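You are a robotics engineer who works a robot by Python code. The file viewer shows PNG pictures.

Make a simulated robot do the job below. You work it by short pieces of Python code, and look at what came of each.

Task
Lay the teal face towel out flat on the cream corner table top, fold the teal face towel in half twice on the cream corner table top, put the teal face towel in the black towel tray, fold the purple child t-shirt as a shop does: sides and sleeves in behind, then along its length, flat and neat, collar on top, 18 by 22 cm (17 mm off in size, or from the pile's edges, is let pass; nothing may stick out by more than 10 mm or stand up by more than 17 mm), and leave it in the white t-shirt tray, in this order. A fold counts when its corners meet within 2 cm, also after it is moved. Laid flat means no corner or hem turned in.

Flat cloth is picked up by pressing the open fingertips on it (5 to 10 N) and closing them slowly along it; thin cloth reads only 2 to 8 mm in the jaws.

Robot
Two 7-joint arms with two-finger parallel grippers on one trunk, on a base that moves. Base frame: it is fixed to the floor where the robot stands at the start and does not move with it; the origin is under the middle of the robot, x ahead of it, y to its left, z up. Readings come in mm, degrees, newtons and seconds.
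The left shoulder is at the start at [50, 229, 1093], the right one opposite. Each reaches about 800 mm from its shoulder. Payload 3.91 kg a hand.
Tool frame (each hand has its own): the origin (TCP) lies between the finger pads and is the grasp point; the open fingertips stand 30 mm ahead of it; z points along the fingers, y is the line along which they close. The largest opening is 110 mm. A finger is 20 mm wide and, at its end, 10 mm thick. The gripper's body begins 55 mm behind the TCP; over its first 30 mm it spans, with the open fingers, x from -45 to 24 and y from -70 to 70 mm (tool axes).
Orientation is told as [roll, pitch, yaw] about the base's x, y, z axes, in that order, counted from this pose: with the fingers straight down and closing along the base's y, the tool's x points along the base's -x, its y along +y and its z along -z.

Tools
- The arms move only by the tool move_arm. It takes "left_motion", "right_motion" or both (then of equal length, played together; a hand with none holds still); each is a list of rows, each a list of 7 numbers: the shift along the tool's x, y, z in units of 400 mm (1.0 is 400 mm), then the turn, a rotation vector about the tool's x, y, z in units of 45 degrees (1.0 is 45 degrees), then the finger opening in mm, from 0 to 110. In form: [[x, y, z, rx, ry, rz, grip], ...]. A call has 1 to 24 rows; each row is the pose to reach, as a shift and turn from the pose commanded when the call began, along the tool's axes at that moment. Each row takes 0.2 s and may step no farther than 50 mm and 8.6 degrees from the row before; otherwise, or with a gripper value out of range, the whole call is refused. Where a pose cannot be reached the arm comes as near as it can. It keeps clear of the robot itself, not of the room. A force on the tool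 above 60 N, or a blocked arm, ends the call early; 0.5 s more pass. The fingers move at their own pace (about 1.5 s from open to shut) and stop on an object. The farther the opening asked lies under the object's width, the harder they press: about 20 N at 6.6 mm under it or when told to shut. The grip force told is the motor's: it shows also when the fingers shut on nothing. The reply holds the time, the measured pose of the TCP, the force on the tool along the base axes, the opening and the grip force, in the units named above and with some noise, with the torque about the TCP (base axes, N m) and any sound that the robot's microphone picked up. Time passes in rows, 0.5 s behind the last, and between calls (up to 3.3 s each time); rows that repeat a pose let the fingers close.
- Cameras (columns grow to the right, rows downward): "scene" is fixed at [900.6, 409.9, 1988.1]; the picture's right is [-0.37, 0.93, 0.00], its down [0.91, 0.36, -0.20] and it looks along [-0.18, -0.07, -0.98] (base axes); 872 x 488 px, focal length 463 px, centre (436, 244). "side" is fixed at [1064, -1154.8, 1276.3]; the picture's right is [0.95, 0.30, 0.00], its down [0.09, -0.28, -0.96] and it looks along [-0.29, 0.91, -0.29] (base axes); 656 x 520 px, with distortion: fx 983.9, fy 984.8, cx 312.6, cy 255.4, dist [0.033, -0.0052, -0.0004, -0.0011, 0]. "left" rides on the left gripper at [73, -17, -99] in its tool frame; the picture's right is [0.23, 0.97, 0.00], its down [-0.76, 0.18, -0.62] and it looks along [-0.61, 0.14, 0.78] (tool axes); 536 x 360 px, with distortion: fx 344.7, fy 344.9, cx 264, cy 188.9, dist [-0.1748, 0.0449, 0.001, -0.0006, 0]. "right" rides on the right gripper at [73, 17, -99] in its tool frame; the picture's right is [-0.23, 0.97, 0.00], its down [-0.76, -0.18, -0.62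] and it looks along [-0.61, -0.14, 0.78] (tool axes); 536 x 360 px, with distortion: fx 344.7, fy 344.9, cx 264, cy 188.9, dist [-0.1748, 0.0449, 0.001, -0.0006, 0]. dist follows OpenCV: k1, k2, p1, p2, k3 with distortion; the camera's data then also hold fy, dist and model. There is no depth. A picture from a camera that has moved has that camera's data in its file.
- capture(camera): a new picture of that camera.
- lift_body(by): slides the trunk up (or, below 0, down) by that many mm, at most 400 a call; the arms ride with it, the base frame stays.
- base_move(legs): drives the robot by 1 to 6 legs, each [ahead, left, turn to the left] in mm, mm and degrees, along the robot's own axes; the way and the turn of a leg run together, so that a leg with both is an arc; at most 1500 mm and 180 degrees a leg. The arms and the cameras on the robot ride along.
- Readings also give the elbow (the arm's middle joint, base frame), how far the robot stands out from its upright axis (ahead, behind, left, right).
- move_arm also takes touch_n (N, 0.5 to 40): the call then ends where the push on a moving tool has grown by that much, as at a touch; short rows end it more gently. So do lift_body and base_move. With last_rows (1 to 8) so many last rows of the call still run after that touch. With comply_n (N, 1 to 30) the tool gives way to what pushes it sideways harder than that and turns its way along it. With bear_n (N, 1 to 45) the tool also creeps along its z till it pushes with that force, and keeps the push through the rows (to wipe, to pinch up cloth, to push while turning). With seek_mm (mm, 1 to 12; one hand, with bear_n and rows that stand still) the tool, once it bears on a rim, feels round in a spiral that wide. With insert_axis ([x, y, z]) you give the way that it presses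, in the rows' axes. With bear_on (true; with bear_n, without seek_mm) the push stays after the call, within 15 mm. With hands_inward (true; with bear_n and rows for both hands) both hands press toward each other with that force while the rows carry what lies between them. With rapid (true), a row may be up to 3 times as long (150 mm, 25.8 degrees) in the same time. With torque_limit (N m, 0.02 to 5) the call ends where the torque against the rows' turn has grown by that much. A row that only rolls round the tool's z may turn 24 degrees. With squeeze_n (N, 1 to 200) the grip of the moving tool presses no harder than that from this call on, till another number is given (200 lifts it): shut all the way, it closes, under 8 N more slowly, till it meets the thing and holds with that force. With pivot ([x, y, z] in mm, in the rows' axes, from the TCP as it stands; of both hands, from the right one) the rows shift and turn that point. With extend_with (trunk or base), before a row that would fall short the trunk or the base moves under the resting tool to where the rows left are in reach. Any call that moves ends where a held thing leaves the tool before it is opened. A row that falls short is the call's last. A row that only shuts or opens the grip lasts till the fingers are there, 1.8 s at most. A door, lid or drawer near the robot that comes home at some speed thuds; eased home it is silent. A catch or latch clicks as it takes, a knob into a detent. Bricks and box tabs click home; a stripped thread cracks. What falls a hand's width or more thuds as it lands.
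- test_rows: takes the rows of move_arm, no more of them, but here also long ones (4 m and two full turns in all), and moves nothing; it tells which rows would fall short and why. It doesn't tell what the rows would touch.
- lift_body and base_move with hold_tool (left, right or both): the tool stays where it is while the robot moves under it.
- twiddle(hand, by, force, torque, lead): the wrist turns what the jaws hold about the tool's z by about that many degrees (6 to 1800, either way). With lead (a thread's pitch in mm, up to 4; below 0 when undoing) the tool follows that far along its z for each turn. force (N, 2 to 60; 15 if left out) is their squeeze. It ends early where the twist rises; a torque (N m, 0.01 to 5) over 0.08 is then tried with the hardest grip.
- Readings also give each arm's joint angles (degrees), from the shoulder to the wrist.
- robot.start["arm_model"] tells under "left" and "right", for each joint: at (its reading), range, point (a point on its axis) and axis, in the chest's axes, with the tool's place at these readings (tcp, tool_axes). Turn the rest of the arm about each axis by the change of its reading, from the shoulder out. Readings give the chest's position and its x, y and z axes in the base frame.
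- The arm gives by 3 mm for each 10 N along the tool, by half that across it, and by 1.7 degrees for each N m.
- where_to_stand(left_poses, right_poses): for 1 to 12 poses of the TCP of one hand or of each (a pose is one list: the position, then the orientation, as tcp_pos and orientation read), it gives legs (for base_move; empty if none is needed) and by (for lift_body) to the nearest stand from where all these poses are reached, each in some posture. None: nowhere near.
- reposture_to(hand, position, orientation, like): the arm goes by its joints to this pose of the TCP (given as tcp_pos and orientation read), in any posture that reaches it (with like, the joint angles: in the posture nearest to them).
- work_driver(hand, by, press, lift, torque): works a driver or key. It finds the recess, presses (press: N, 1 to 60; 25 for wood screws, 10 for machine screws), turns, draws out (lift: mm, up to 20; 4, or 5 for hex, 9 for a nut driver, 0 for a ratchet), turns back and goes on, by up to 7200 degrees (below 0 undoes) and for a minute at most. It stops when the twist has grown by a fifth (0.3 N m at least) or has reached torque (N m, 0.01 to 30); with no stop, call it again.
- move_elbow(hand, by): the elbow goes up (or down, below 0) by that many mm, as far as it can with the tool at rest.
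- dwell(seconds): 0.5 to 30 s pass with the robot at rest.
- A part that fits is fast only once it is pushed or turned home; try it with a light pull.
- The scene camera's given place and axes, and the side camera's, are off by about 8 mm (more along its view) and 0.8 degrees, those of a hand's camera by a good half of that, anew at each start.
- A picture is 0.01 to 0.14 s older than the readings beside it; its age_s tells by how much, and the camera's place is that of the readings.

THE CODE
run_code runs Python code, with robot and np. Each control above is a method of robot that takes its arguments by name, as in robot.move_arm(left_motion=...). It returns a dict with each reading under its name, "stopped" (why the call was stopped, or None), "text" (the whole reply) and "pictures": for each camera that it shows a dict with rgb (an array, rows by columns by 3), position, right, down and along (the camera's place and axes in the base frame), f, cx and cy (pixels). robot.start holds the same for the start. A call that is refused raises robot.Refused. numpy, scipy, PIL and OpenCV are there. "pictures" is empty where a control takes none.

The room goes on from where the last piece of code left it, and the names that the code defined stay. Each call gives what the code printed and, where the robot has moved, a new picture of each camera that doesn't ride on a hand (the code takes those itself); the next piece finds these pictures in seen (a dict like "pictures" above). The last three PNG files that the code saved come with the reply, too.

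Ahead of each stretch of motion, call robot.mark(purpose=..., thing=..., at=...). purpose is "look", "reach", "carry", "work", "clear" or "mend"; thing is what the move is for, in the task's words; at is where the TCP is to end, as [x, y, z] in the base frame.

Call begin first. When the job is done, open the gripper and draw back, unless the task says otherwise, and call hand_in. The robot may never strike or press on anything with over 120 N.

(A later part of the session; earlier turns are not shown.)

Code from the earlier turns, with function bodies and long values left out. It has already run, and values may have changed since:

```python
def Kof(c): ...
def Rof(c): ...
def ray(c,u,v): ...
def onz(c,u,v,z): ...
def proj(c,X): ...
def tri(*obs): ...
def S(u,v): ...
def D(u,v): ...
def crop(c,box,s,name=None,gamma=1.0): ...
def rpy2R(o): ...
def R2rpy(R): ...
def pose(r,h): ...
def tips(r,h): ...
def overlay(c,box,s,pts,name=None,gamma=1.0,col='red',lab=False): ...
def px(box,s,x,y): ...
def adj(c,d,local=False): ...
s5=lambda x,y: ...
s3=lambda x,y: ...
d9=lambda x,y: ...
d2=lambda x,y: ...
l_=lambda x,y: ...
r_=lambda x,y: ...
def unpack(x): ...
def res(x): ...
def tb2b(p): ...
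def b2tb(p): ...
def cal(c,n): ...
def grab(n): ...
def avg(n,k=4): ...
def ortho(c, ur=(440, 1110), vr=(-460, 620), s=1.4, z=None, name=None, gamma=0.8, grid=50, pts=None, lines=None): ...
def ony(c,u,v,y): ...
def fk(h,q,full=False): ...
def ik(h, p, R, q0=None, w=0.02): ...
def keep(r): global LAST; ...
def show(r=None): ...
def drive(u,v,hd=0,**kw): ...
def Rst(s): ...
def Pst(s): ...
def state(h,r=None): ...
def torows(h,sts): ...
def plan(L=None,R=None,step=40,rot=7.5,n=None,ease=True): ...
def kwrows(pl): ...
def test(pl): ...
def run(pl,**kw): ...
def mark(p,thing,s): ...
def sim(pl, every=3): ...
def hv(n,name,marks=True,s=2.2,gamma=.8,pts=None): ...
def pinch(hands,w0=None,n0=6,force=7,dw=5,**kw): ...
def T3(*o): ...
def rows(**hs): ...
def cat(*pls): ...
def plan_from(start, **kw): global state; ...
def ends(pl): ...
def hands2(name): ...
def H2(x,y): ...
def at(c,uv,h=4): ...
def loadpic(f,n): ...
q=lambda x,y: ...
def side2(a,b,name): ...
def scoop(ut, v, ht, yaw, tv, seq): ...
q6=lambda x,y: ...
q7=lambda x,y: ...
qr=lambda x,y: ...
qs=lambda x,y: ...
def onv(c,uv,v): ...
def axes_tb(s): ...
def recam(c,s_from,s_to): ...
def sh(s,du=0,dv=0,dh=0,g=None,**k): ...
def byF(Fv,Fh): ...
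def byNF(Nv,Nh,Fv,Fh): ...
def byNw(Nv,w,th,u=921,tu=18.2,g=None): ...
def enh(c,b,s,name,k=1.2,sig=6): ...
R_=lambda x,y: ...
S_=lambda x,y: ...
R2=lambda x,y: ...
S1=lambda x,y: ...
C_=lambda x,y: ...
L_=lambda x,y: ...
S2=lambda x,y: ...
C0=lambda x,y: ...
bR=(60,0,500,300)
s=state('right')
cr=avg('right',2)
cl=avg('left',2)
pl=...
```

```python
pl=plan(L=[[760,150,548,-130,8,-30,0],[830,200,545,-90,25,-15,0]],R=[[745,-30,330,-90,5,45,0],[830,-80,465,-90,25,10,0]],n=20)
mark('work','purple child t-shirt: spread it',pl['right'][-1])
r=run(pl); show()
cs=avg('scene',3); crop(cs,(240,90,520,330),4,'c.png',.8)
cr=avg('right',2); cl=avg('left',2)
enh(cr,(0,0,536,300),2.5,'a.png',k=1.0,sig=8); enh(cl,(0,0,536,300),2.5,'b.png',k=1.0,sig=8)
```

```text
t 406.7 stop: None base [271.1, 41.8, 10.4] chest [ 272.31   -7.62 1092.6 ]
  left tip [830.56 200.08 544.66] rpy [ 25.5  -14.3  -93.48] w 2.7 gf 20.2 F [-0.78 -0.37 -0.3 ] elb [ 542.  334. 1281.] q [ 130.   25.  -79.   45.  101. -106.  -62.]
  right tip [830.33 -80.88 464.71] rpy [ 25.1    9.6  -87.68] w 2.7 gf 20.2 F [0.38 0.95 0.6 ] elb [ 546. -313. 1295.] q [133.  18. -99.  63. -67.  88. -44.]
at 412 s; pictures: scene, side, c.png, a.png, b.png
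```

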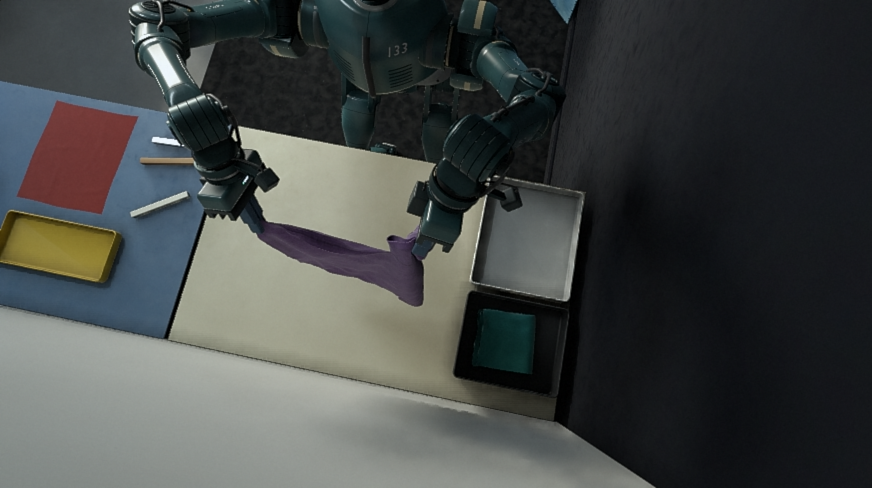

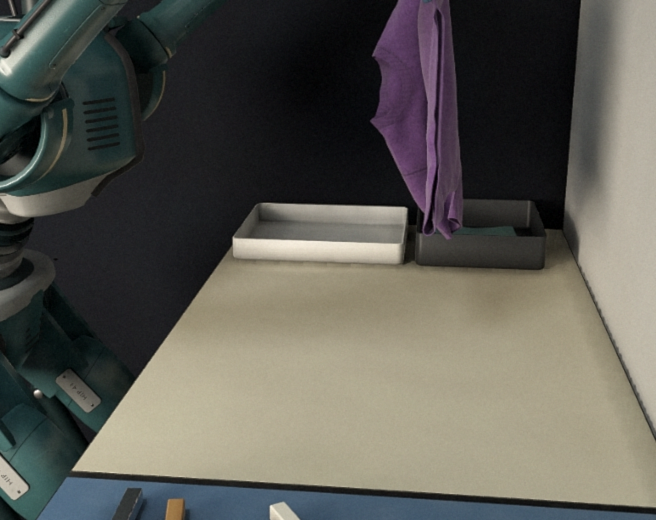

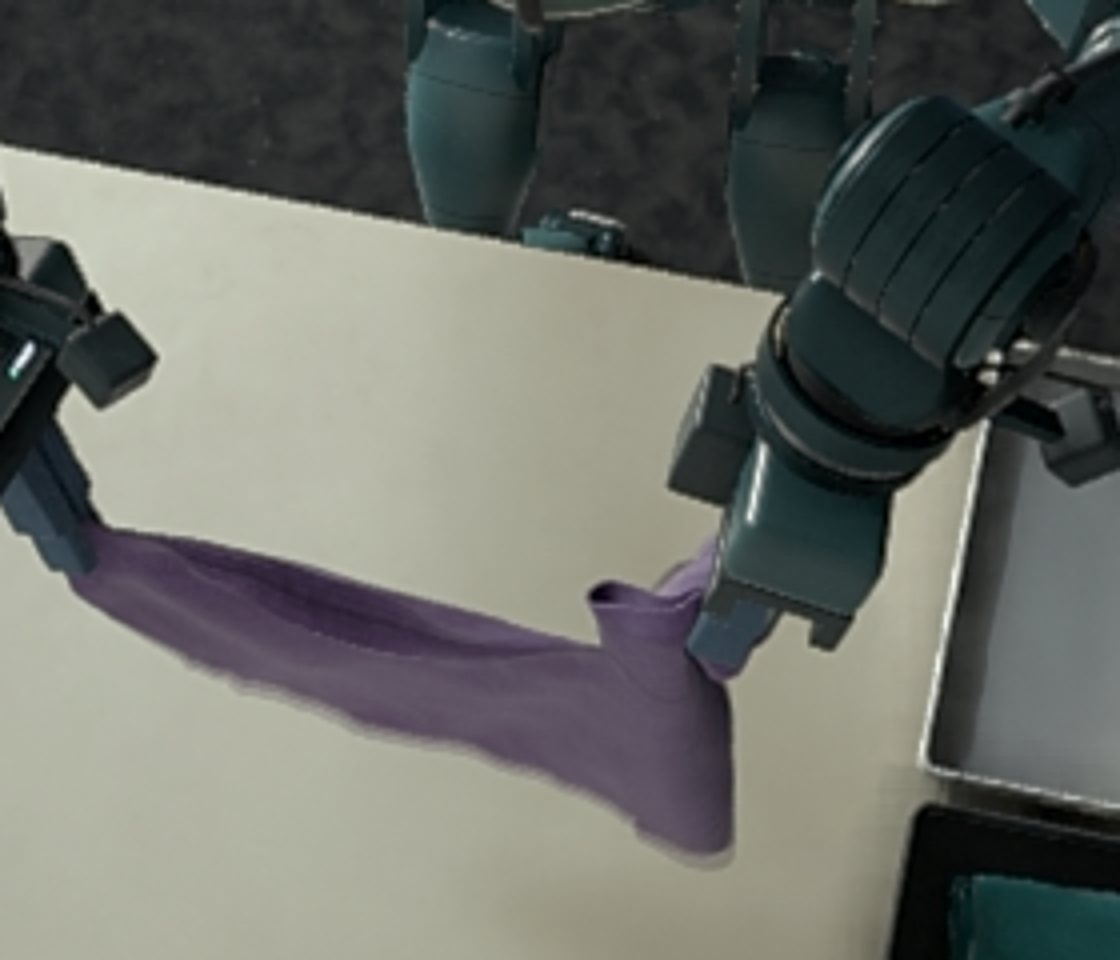

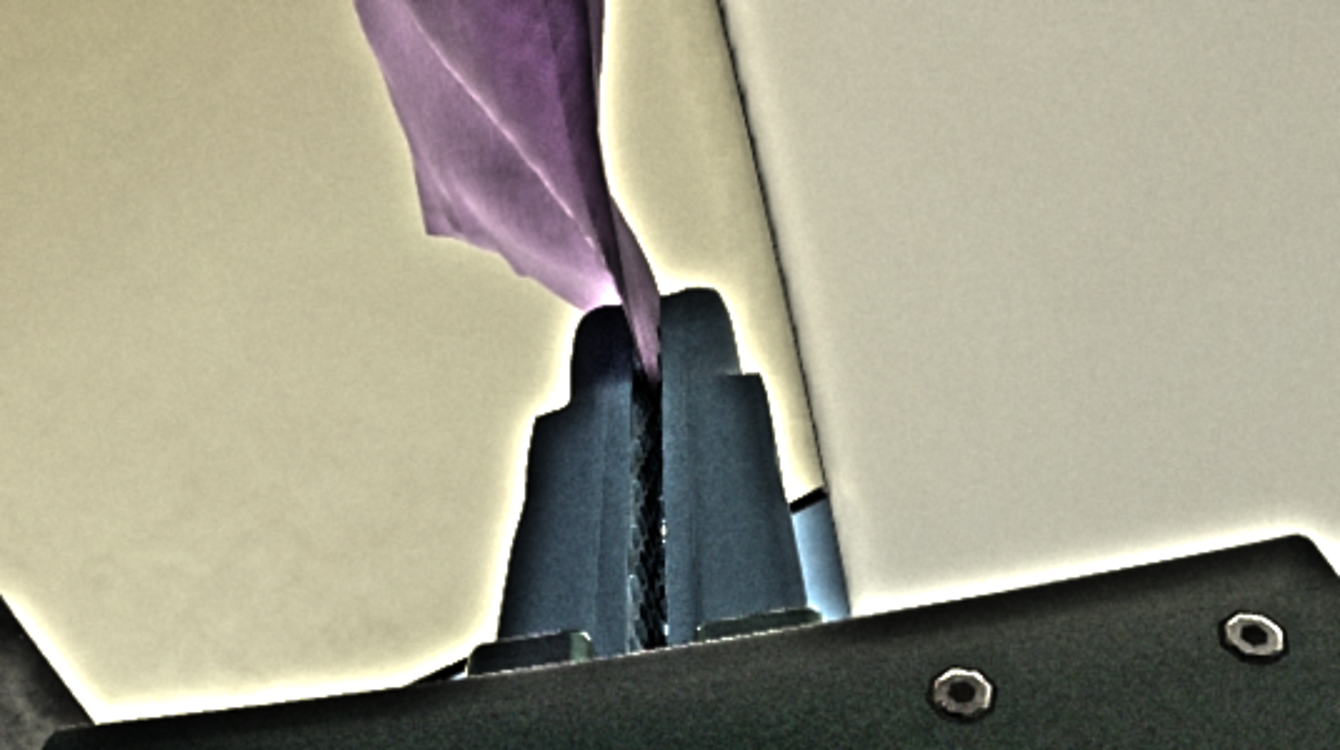

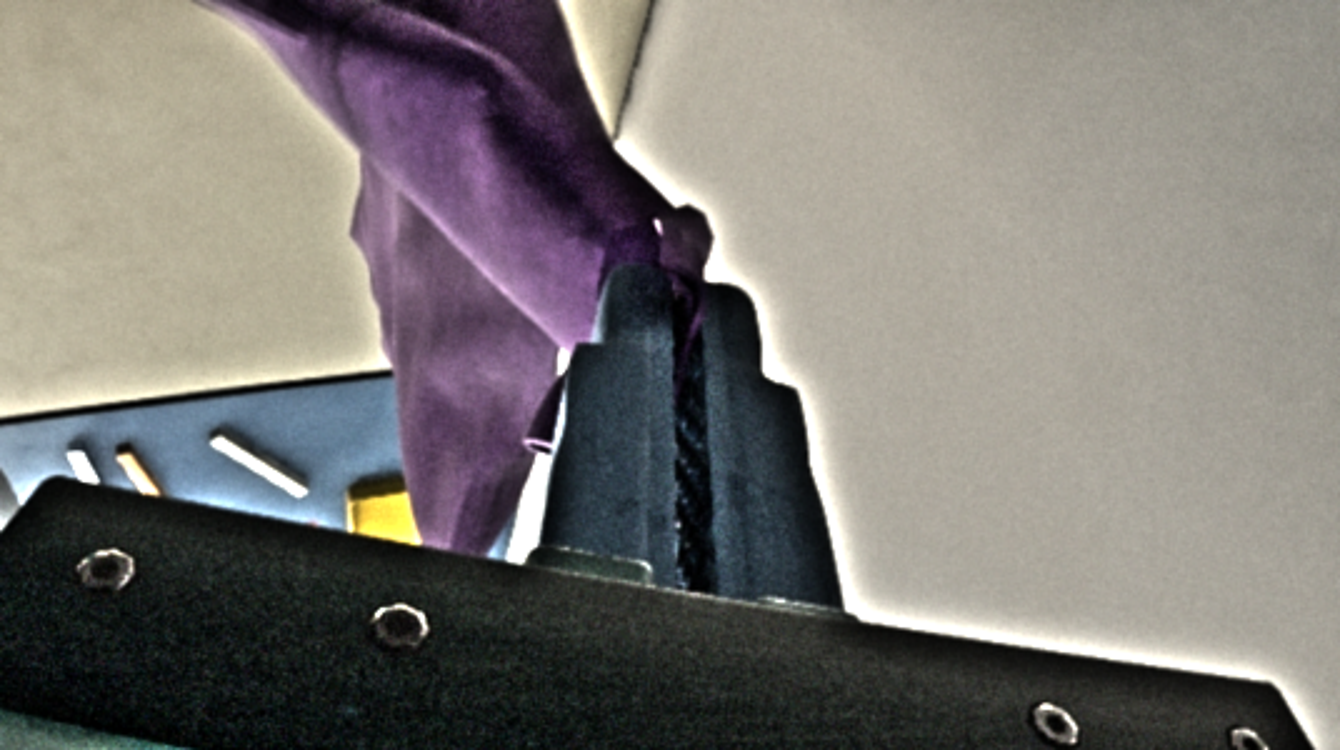

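```python
sd=avg('side',4); cs=avg('scene',4)
bS=(340,0,500,260); enh(sd,bS,4.5,'a.png',k=1.0,sig=8)
bC=(240,190,460,330); enh(cs,bC,6,'c.png',k=1.0,sig=8)
cl=avg('left',3); crop(cl,(0,0,400,260),3,'b.png',.6)
for p in ((378,55),(372,121),(425,237),(447,239),(463,222)):
    print(p,[onv(sd,p,v).round() for v in (-80,150,200,250)])
```

```text
(378, 55) [array([768., -80., 396.]), array([754., 150., 373.]), array([751., 200., 369.]), array([748., 250., 364.])]
(372, 121) [array([761., -80., 314.]), array([746., 150., 276.]), array([743., 200., 268.]), array([740., 250., 260.])]
(425, 237) [array([832., -80., 164.]), array([831., 150.,  98.]), array([830., 200.,  84.]), array([830., 250.,  70.])]
(447, 239) [array([861., -80., 162.]), array([864., 150.,  96.]), array([865., 200.,  82.]), array([866., 250.,  68.])]
(463, 222) [array([880., -80., 185.]), array([888., 150., 124.]), array([889., 200., 111.]), array([891., 250.,  97.])]
at 412 s; pictures: a.png, c.png, b.png
```

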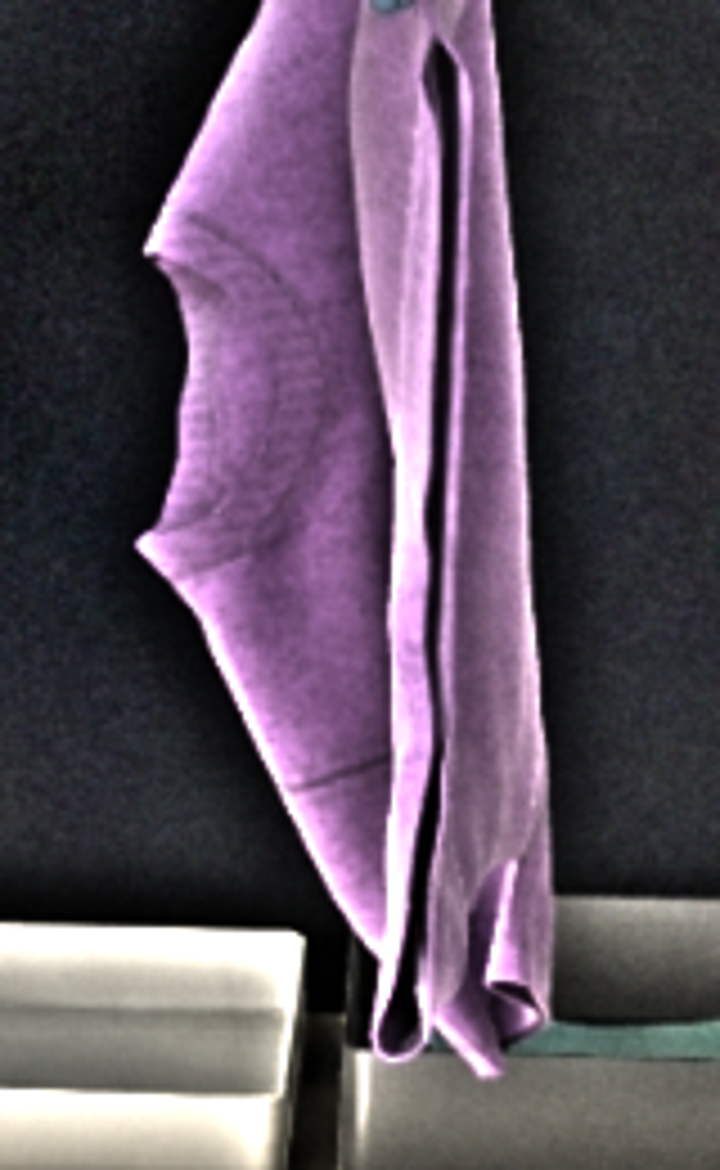

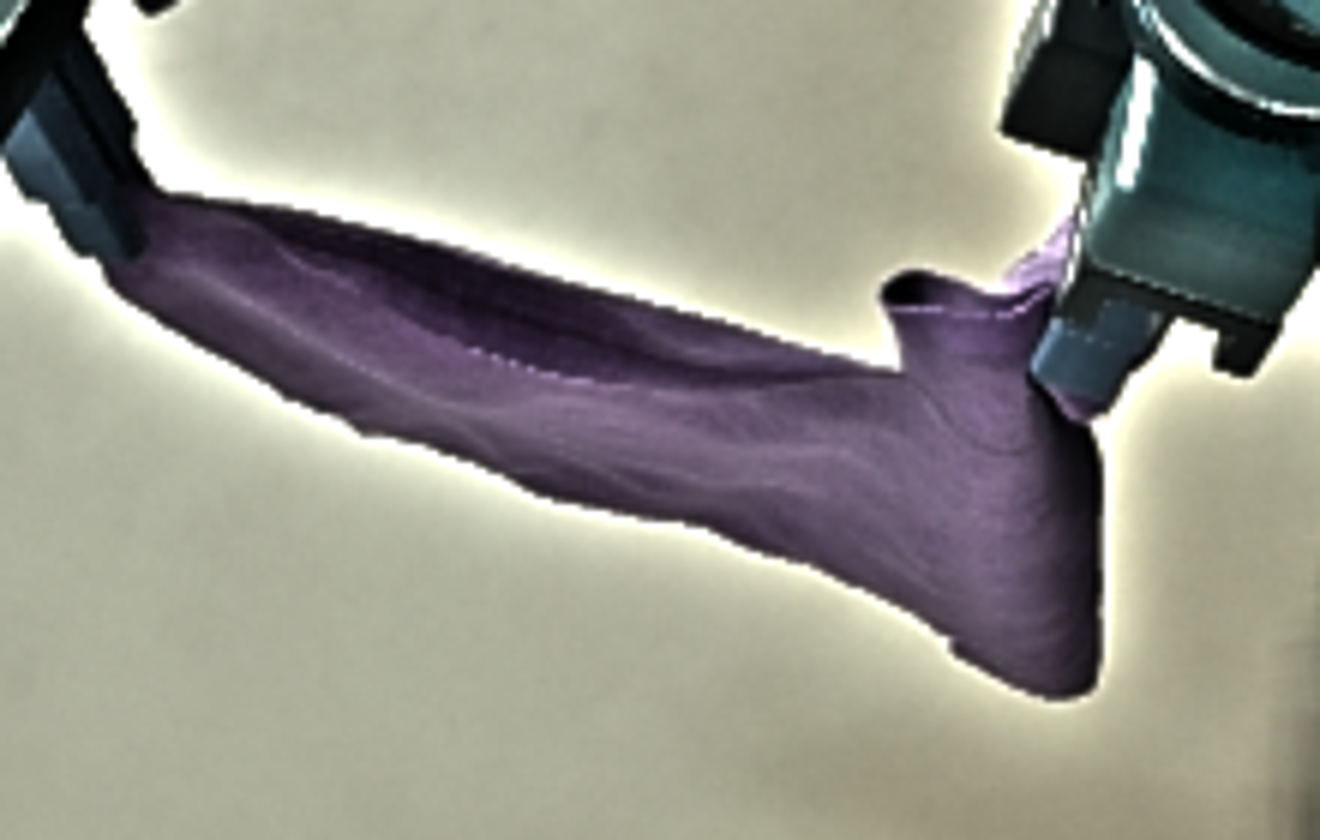

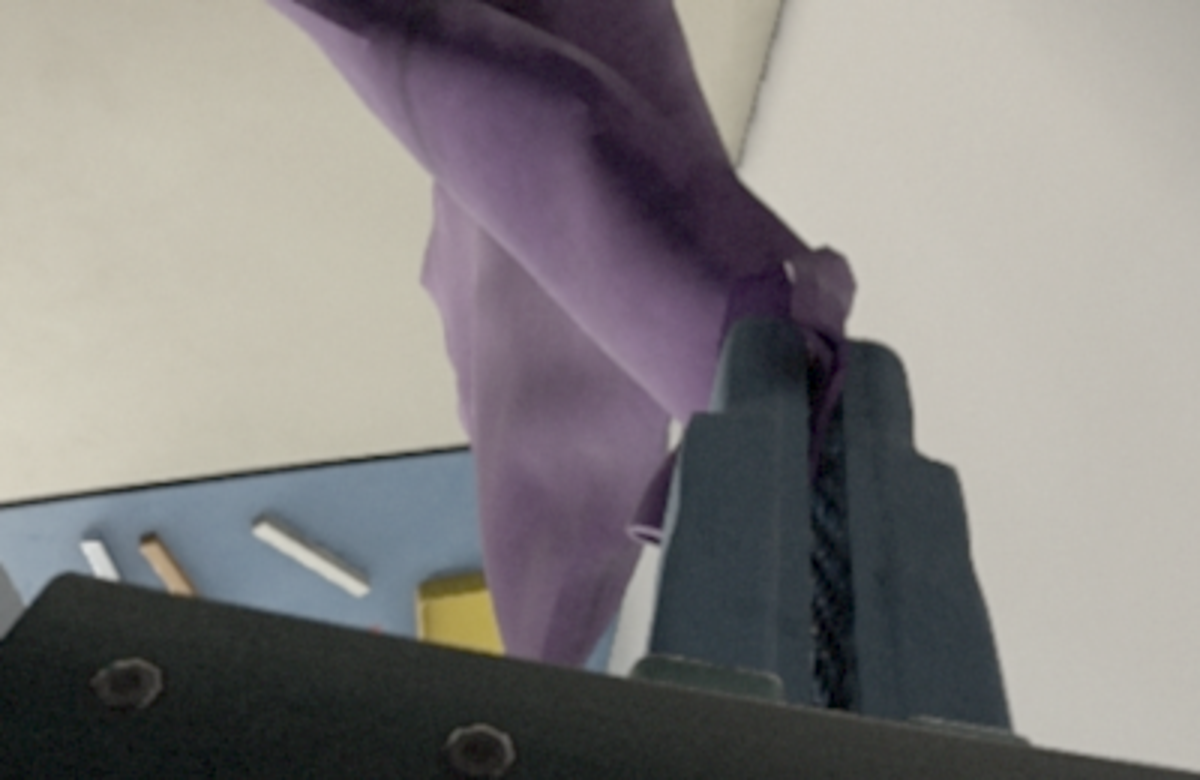

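```python
bL=(0,0,400,260)
print('cuff low corner',T3((cs,*px(bC,6,882,297)),(cl,*px(bL,3,635,535))))
print('underarm',[at(cs,px(bC,6,900,372),h).round() for h in (440,460,480,500)])
print('neck?',[at(cs,px(bC,6,1070,222),h).round() for h in (268,370)],[at(cs,px(bC,6,1005,285),h).round() for h in (268,370)])
print('bend',[at(cs,px(bC,6,1090,690),h).round() for h in (110,200,300)],[at(cs,px(bC,6,1100,480),h).round() for h in (300,400,450)])
print('far hem corner',T3((sd,*px(bS,4.5,398,1060)),(cl,*px(bL,3,423,280))))
print('neck1',T3((sd,*px(bS,4.5,145,252)),(cl,*px(bL,3,270,2))))
print('low cuff',T3((sd,*px(bS,4.5,535,1025)),(cs,*px(bC,6,955,648))))
cr=avg('right',2)
print('far hem corner',T3((sd,*px(bS,4.5,398,1060)),(cr,*px((0,0),2.5,428,235))))
```

```text
cuff low corner (array([818.34, 141.63, 523.76]), [0.0, 0.0])
underarm [array([823., 140.]), array([826., 142.]), array([830., 145.]), array([833., 148.])]
neck? [array([728., 165.]), array([752., 173.])] [array([755., 147.]), array([777., 157.])]
bend [array([880., 200.]), array([886., 203.]), array([893., 207.])] [array([822., 196.]), array([837., 201.]), array([844., 204.])]
far hem corner (array([832.56, -94.97, 170.17]), [3.7, 3.7])
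neck1 (array([752.48, 167.61, 370.59]), [9.1, 9.1])
low cuff (array([877.69, 143.02, 117.54]), [3.2, 3.2])
far hem corner (array([829.81, -90.61, 168.83]), [6.5, 6.5])
at 412 s; pictures: none, as the robot has not moved
```

```python
L1=[850,258,480,-85,25,-25,0]; R1=[940,-22,497,-68,48,5,0]
pl=plan(L=[L1],R=[R1],n=14)
t=test(pl); sim(pl,4)
print([round(np.linalg.norm(a[:3]-b[:3])) for a,b in zip(pl['left'],pl['right'])])
```

```text
14 rows; every row is in reach
left 0 [831. 202. 542. -90.  25. -15.   0.] q [ 129.   25.  -79.   45.  101. -105.  -62.] err 0 0 elb [ 542.  337. 1279.]
left 4 [837. 220. 522. -88.  25. -18.   0.] q [ 126.   31.  -77.   50.  103. -103.  -60.] err 0 0 elb [ 542.  363. 1260.]
left 8 [843. 238. 502. -87.  25. -21.   0.] q [ 123.   35.  -76.   53.  104. -100.  -59.] err 0 0 elb [ 541.  384. 1242.]
left 12 [849. 256. 482. -85.  25. -25.   0.] q [120.  39. -75.  55. 106. -98. -60.] err 0 0 elb [ 538.  402. 1224.]
left 13 [850. 258. 480. -85.  25. -25.   0.] q [120.  39. -75.  55. 106. -98. -60.] err 0 0 elb [ 538.  404. 1222.]
right 0 [835. -79. 466. -89.  26.  10.   0.] q [133.  17. -99.  62. -67.  87. -44.] err 0 0 elb [ 547. -310. 1295.]
right 4 [868. -61. 476. -82.  33.   8.   0.] q [ 132.   12. -100.   57.  -72.   83.  -52.] err 0 0 elb [ 553. -284. 1296.]
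right 8 [902. -42. 486. -76.  40.   7.   0.] q [ 131.    7. -102.   51.  -77.   77.  -60.] err 0 0 elb [ 559. -256. 1293.]
right 12 [936. -24. 496. -69.  47.   5.   0.] q [ 129.    1. -103.   44.  -82.   72.  -68.] err 0 0 elb [ 565. -224. 1286.]
right 13 [940. -22. 497. -68.  48.   5.   0.] q [ 129.    1. -104.   42.  -83.   71.  -69.] err 0 0 elb [ 566. -220. 1285.]
[291, 289, 288, 287, 286, 286, 286, 286, 287, 288, 289, 291, 293, 295]
at 412 s; pictures: scene, side
```

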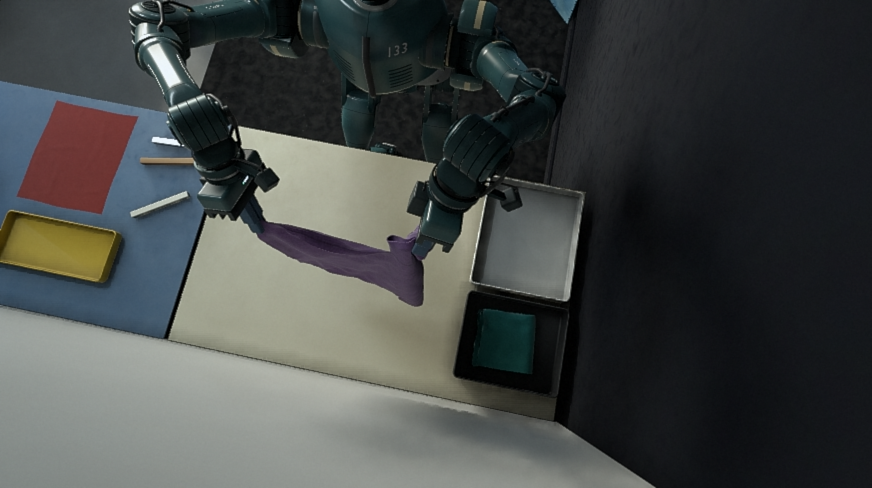

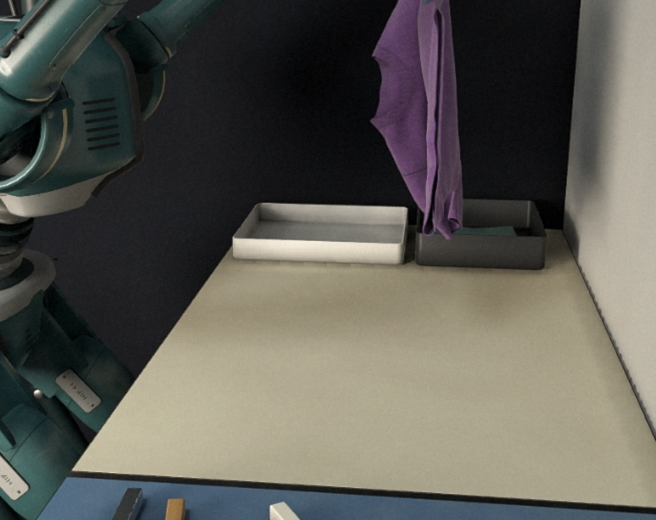

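```python
mark('work','purple child t-shirt: lay it face down',R1)
r=run(pl); show()
def look3():
    global sd,cs
    sd=avg('side',3); cs=avg('scene',3)
sd=avg('side',3); cs=avg('scene',3)
bS=(340,0,560,300); enh(sd,bS,4,'a.png',k=1.0,sig=8)
bC=(250,190,490,350); enh(cs,bC,5.5,'c.png',k=1.0,sig=8)
cl,cr=hands2('b.png')
```

```text
t 415.1 stop: None base [271.1, 41.8, 10.4] chest [ 272.23   -7.5  1092.7 ]
  left tip [849.18 258.14 479.87] rpy [ 24.5  -26.5  -90.78] w 2.7 gf 20.0 F [-0.68 -0.38 -0.1 ] elb [ 536.  406. 1222.] q [120.  40. -76.  56. 106. -97. -59.]
  right tip [940.43 -21.78 498.04] rpy [ 47.2  -11.7  -73.58] w 2.7 gf 20.1 F [0.26 0.87 1.  ] elb [ 567. -218. 1284.] q [ 129.    0. -103.   42.  -83.   72.  -68.]
at 417 s; pictures: scene, side, a.png, c.png, b.png
```

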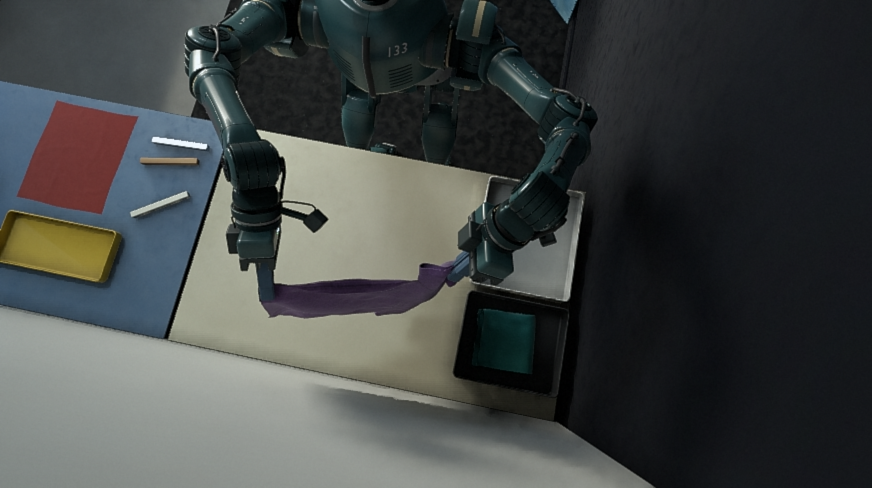

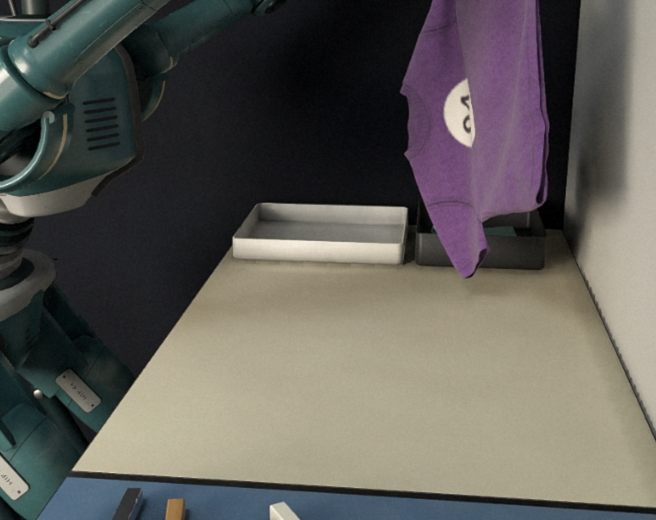

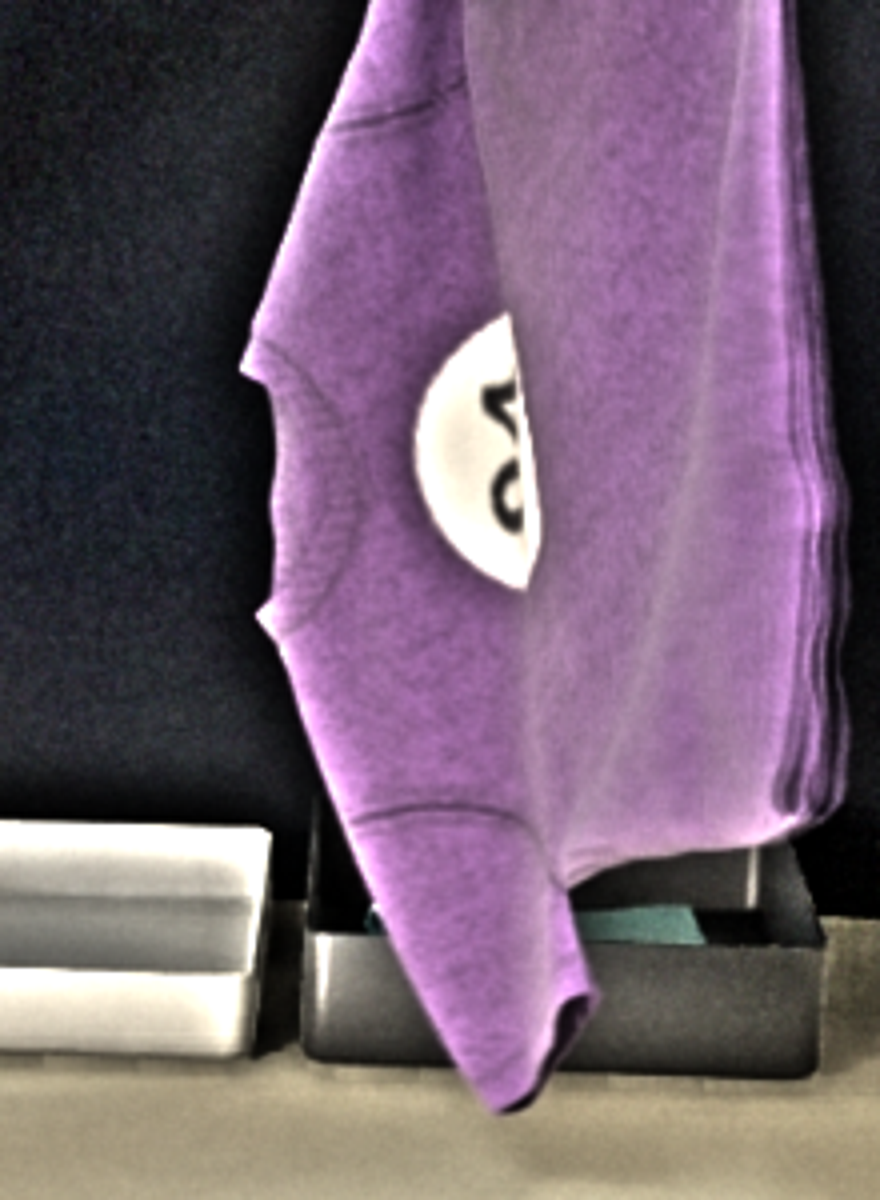

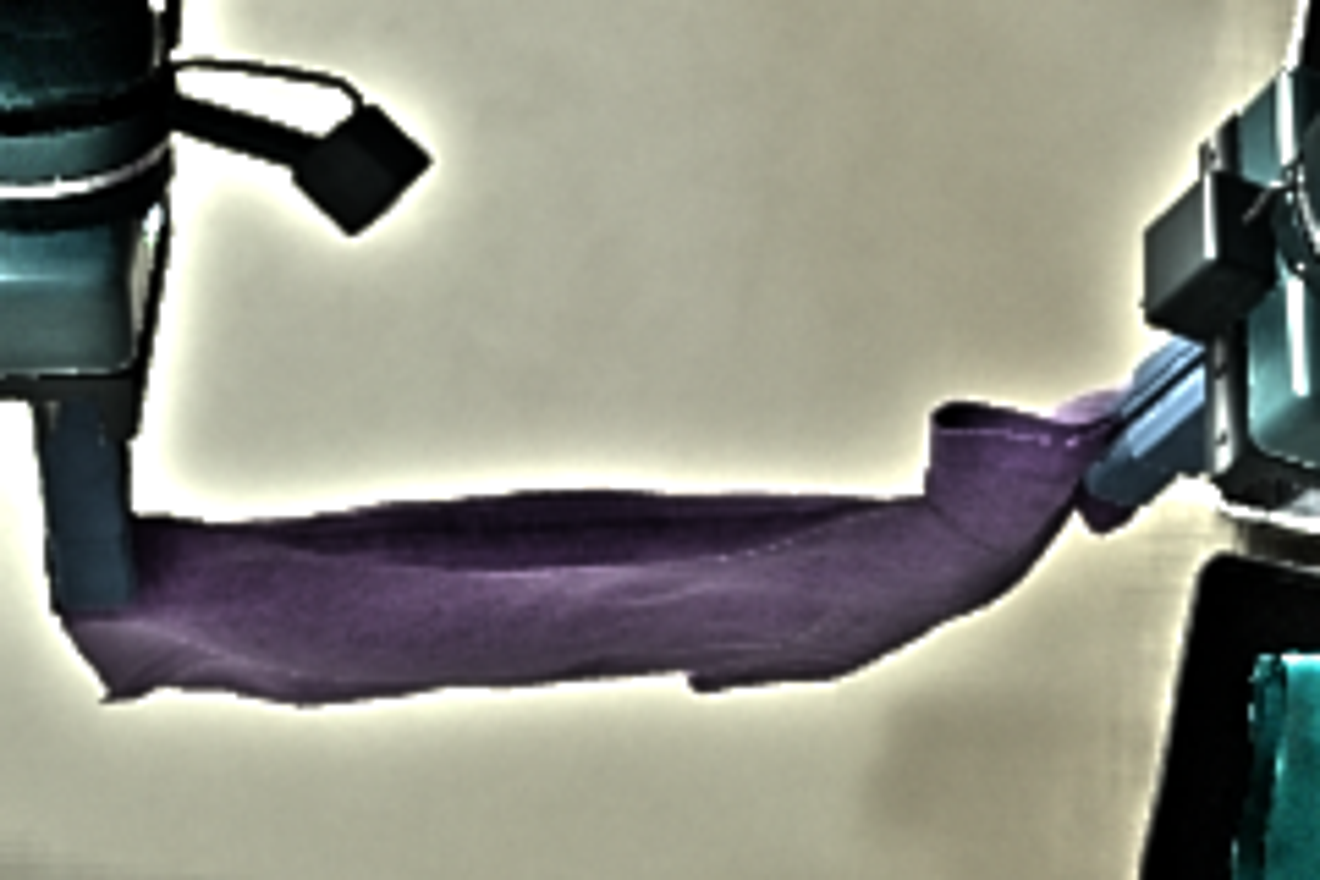

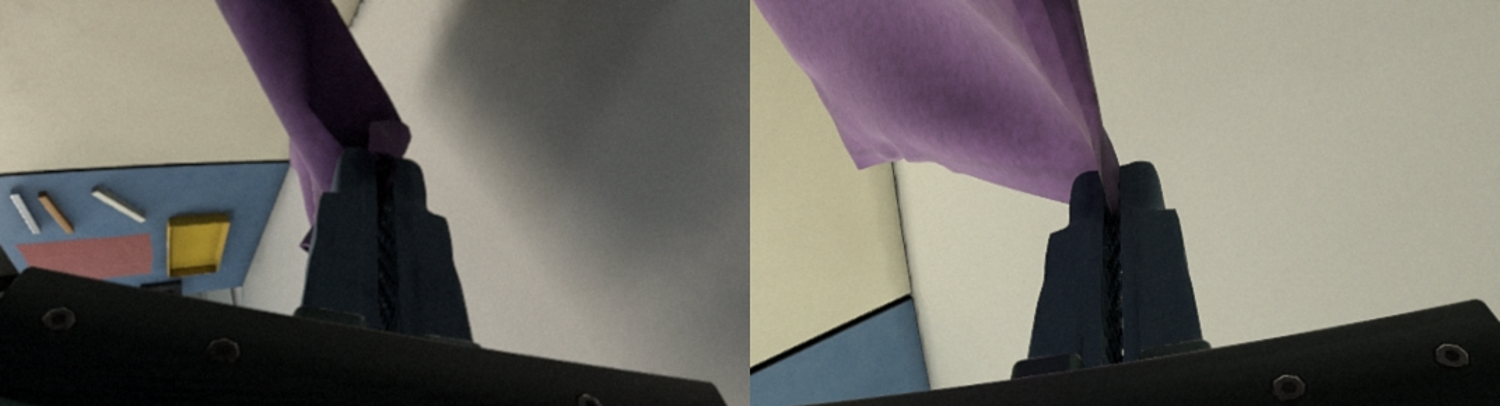

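```python
for nm,p in (('cuff top',(500,1112)),('cuff low',(597,990)),('underarm',(568,885)),('shoulder far',(352,825)),('neck2',(257,615)),('neck1',(240,370)),('shoulder near',(325,132)),('hem',(825,815))):
    print(nm,[onv(sd,px(bS,4,*p),v).round() for v in (-120,60,100,150,230,280)])
print(T3((sd,*px(bS,4,825,815)),(cr,*H2(860,168))))
print(T3((sd,*px(bS,4,597,990)),(cs,*px(bC,5.5,695,688))))
print(T3((sd,*px(bS,4,825,815)),(cs,*px(bC,5.5,305,703))))
print(T3((sd,*px(bS,4,240,370)),(cs,*px(bC,5.5,1125,390))))
```

```text
cuff top [array([ 884., -120.,  123.]), array([890.,  60.,  64.]), array([892., 100.,  51.]), array([894., 150.,  35.]), array([896., 230.,   9.]), array([898., 280.,  -8.])]
cuff low [array([ 912., -120.,  165.]), array([923.,  60., 112.]), array([925., 100., 100.]), array([928., 150.,  85.]), array([933., 230.,  62.]), array([936., 280.,  47.])]
underarm [array([ 902., -120.,  198.]), array([911.,  60., 151.]), array([913., 100., 140.]), array([915., 150., 127.]), array([919., 230., 106.]), array([922., 280.,  92.])]
shoulder far [array([ 835., -120.,  216.]), array([834.,  60., 170.]), array([833., 100., 160.]), array([833., 150., 148.]), array([833., 230., 128.]), array([832., 280., 115.])]
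neck2 [array([ 804., -120.,  281.]), array([798.,  60., 246.]), array([797., 100., 238.]), array([795., 150., 228.]), array([792., 230., 213.]), array([791., 280., 203.])]
neck1 [array([ 797., -120.,  356.]), array([790.,  60., 332.]), array([788., 100., 327.]), array([786., 150., 320.]), array([783., 230., 309.]), array([782., 280., 303.])]
shoulder near [array([ 820., -120.,  426.]), array([817.,  60., 413.]), array([816., 100., 410.]), array([815., 150., 406.]), array([814., 230., 400.]), array([813., 280., 396.])]
hem [array([ 978., -120.,  223.]), array([999.,  60., 179.]), array([1003.,  100.,  169.]), array([1009.,  150.,  157.]), array([1018.,  230.,  137.]), array([1024.,  280.,  125.])]
(array([ 971.88, -117.23,  219.48]), [7.3, 7.3])
(array([924.97,  96.05, 101.29]), [0.1, 0.1])
(array([975.73, -44.09, 203.97]), [11.2, 11.2])
(array([787.21, 255.36, 305.03]), [4.8, 4.8])
at 417 s; pictures: none, as the robot has not moved
```

```python
def roll(P,X,tau,al,lift=0):
    n=np.array([-np.cos(np.radians(tau)),-np.sin(np.radians(tau))]); P=np.array(P,float); d=(P-np.array(X,float))@n
    a=np.radians(al); q=P-d*n+n*d*np.cos(a); return [q[0],q[1],d*np.sin(a)+lift]
def lay(F,s,tau,al):
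    F=np.array(F,float); n=np.array([-np.cos(np.radians(tau)),-np.sin(np.radians(tau))])
    PL=F+[-459,-12]; PR=F+[-459+74,-12-285]
    return roll(PL,F+s*n,tau,al),roll(PR,F+s*n,tau,al)
print(np.round(lay((893,135),0,20,90)))
Ls=[];Rs=[]
for F,s,al,dh,tuR,tuL in (((915,141),0,90,10,48,25),((903,137),20,84,0,42,24),((898,135),65,79,0,35,22),((897,135),135,73,0,26,20)):
    l,r_=lay(F,s,20,al); Ls.append([l[0],l[1],l[2]+dh,-82,tuL,-22,0]); Rs.append([r_[0],r_[1],r_[2]+dh,-69,tuR,3,0])
print(np.round(Ls),np.round(Rs))
pl=plan(L=Ls,R=Rs,step=20)
t=test(pl); sim(pl,5)
print([round(np.linalg.norm(a[:3]-b[:3])) for a,b in zip(pl['left'],pl['right'])])
```

```text
[[843. 272. 435.]
 [943.  -4. 463.]]
[[865. 278. 445. -82.  25. -22.   0.]
 [794. 252. 413. -82.  24. -22.   0.]
 [721. 226. 364. -82.  22. -22.   0.]
 [638. 196. 287. -82.  20. -22.   0.]] [[965.   2. 473. -69.  48.   3.   0.]
 [891. -24. 441. -69.  42.   3.   0.]
 [816. -52. 391. -69.  35.   3.   0.]
 [730. -83. 314. -69.  26.   3.   0.]]
18 rows; every row is in reach
left 0 [854. 263. 474. -84.  25. -24.   0.] q [119.  40. -76.  55. 106. -97. -60.] err 0 0 elb [ 538.  405. 1220.]
left 5 [812. 259. 421. -82.  24. -22.   0.] q [116.  51. -77.  78. 106. -93. -48.] err 0 0 elb [ 508.  452. 1187.]
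left 10 [731. 229. 371. -82.  22. -22.   0.] q [114.  63. -77. 104. 109. -89. -34.] err 0 0 elb [ 465.  489. 1161.]
left 15 [658. 203. 308. -82.  20. -22.   0.] q [111.  72. -77. 126. 109. -82. -24.] err 0 0 elb [ 426.  511. 1137.]
left 17 [638. 196. 287. -82.  20. -22.   0.] q [110.  75. -78. 132. 108. -80. -21.] err 0 0 elb [ 415.  515. 1130.]
right 0 [947. -16. 494. -69.  48.   4.   0.] q [ 128.   -2. -103.   38.  -84.   72.  -70.] err 0 0 elb [ 570. -206. 1279.]
right 5 [910. -17. 449. -69.  44.   3.   0.] q [ 129.    5. -105.   57.  -84.   73.  -58.] err 0 0 elb [ 566. -245. 1285.]
right 10 [826. -48. 399. -69.  36.   3.   0.] q [ 133.   18. -105.   84.  -81.   76.  -46.] err 0 0 elb [ 546. -315. 1294.]
right 15 [751. -75. 335. -69.  28.   3.   0.] q [ 134.   28. -106.  104.  -78.   76.  -37.] err 0 0 elb [ 531. -364. 1284.]
right 17 [730. -83. 314. -69.  26.   3.   0.] q [ 133.   30. -106.  109.  -77.   76.  -34.] err 0 0 elb [ 529. -375. 1279.]
[295, 295, 294, 295, 295, 294, 294, 294, 294, 294, 294, 294, 294, 294, 294, 294, 294, 294]
at 417 s; pictures: scene, side
```

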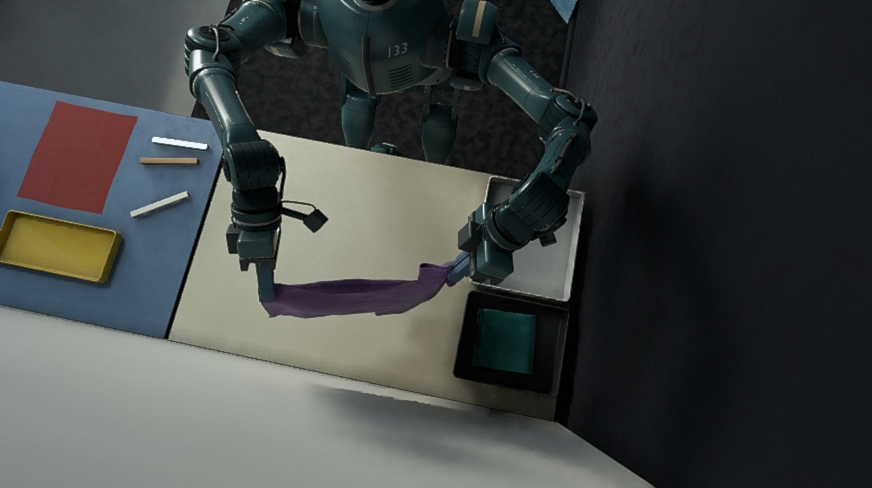

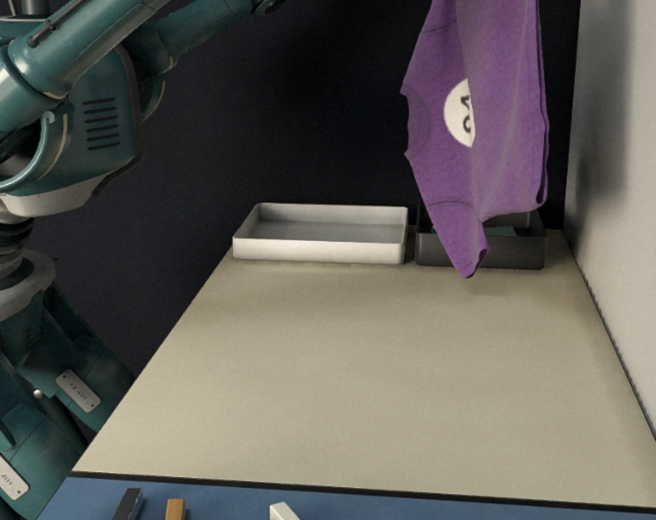

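```python
Ls[2][5]=-18; Ls[3][5]=-12
pl=plan(L=Ls,R=Rs,step=20)
mark('work','purple child t-shirt: lay it face down',Rs[-1])
r=run(pl); show()
sd=avg('side',3); cs=avg('scene',3)
bS=(240,60,520,340); enh(sd,bS,3.8,'a.png',k=1.0,sig=8)
ortho(cs,(500,1000),(-250,350),2,name='c.png')
cl,cr=hands2('b.png')
```

```text
t 420.8 stop: None base [271.1, 41.8, 10.4] chest [ 272.02   -7.57 1092.1 ]
  left tip [638.09 195.17 287.01] rpy [ 18.3  -14.4  -84.18] w 2.7 gf 20.0 F [-0.64 -0.19  0.1 ] elb [ 447.  500. 1150.] q [113.  67. -80. 131. 105. -88. -14.]
  right tip [730.68 -83.66 312.89] rpy [ 25.9   -6.5  -70.38] w 2.7 gf 19.7 F [0.24 0.77 0.6 ] elb [ 526. -375. 1282.] q [ 134.   30. -108.  110.  -77.   74.  -34.]
at 423 s; pictures: scene, side, a.png, c.png, b.png
```

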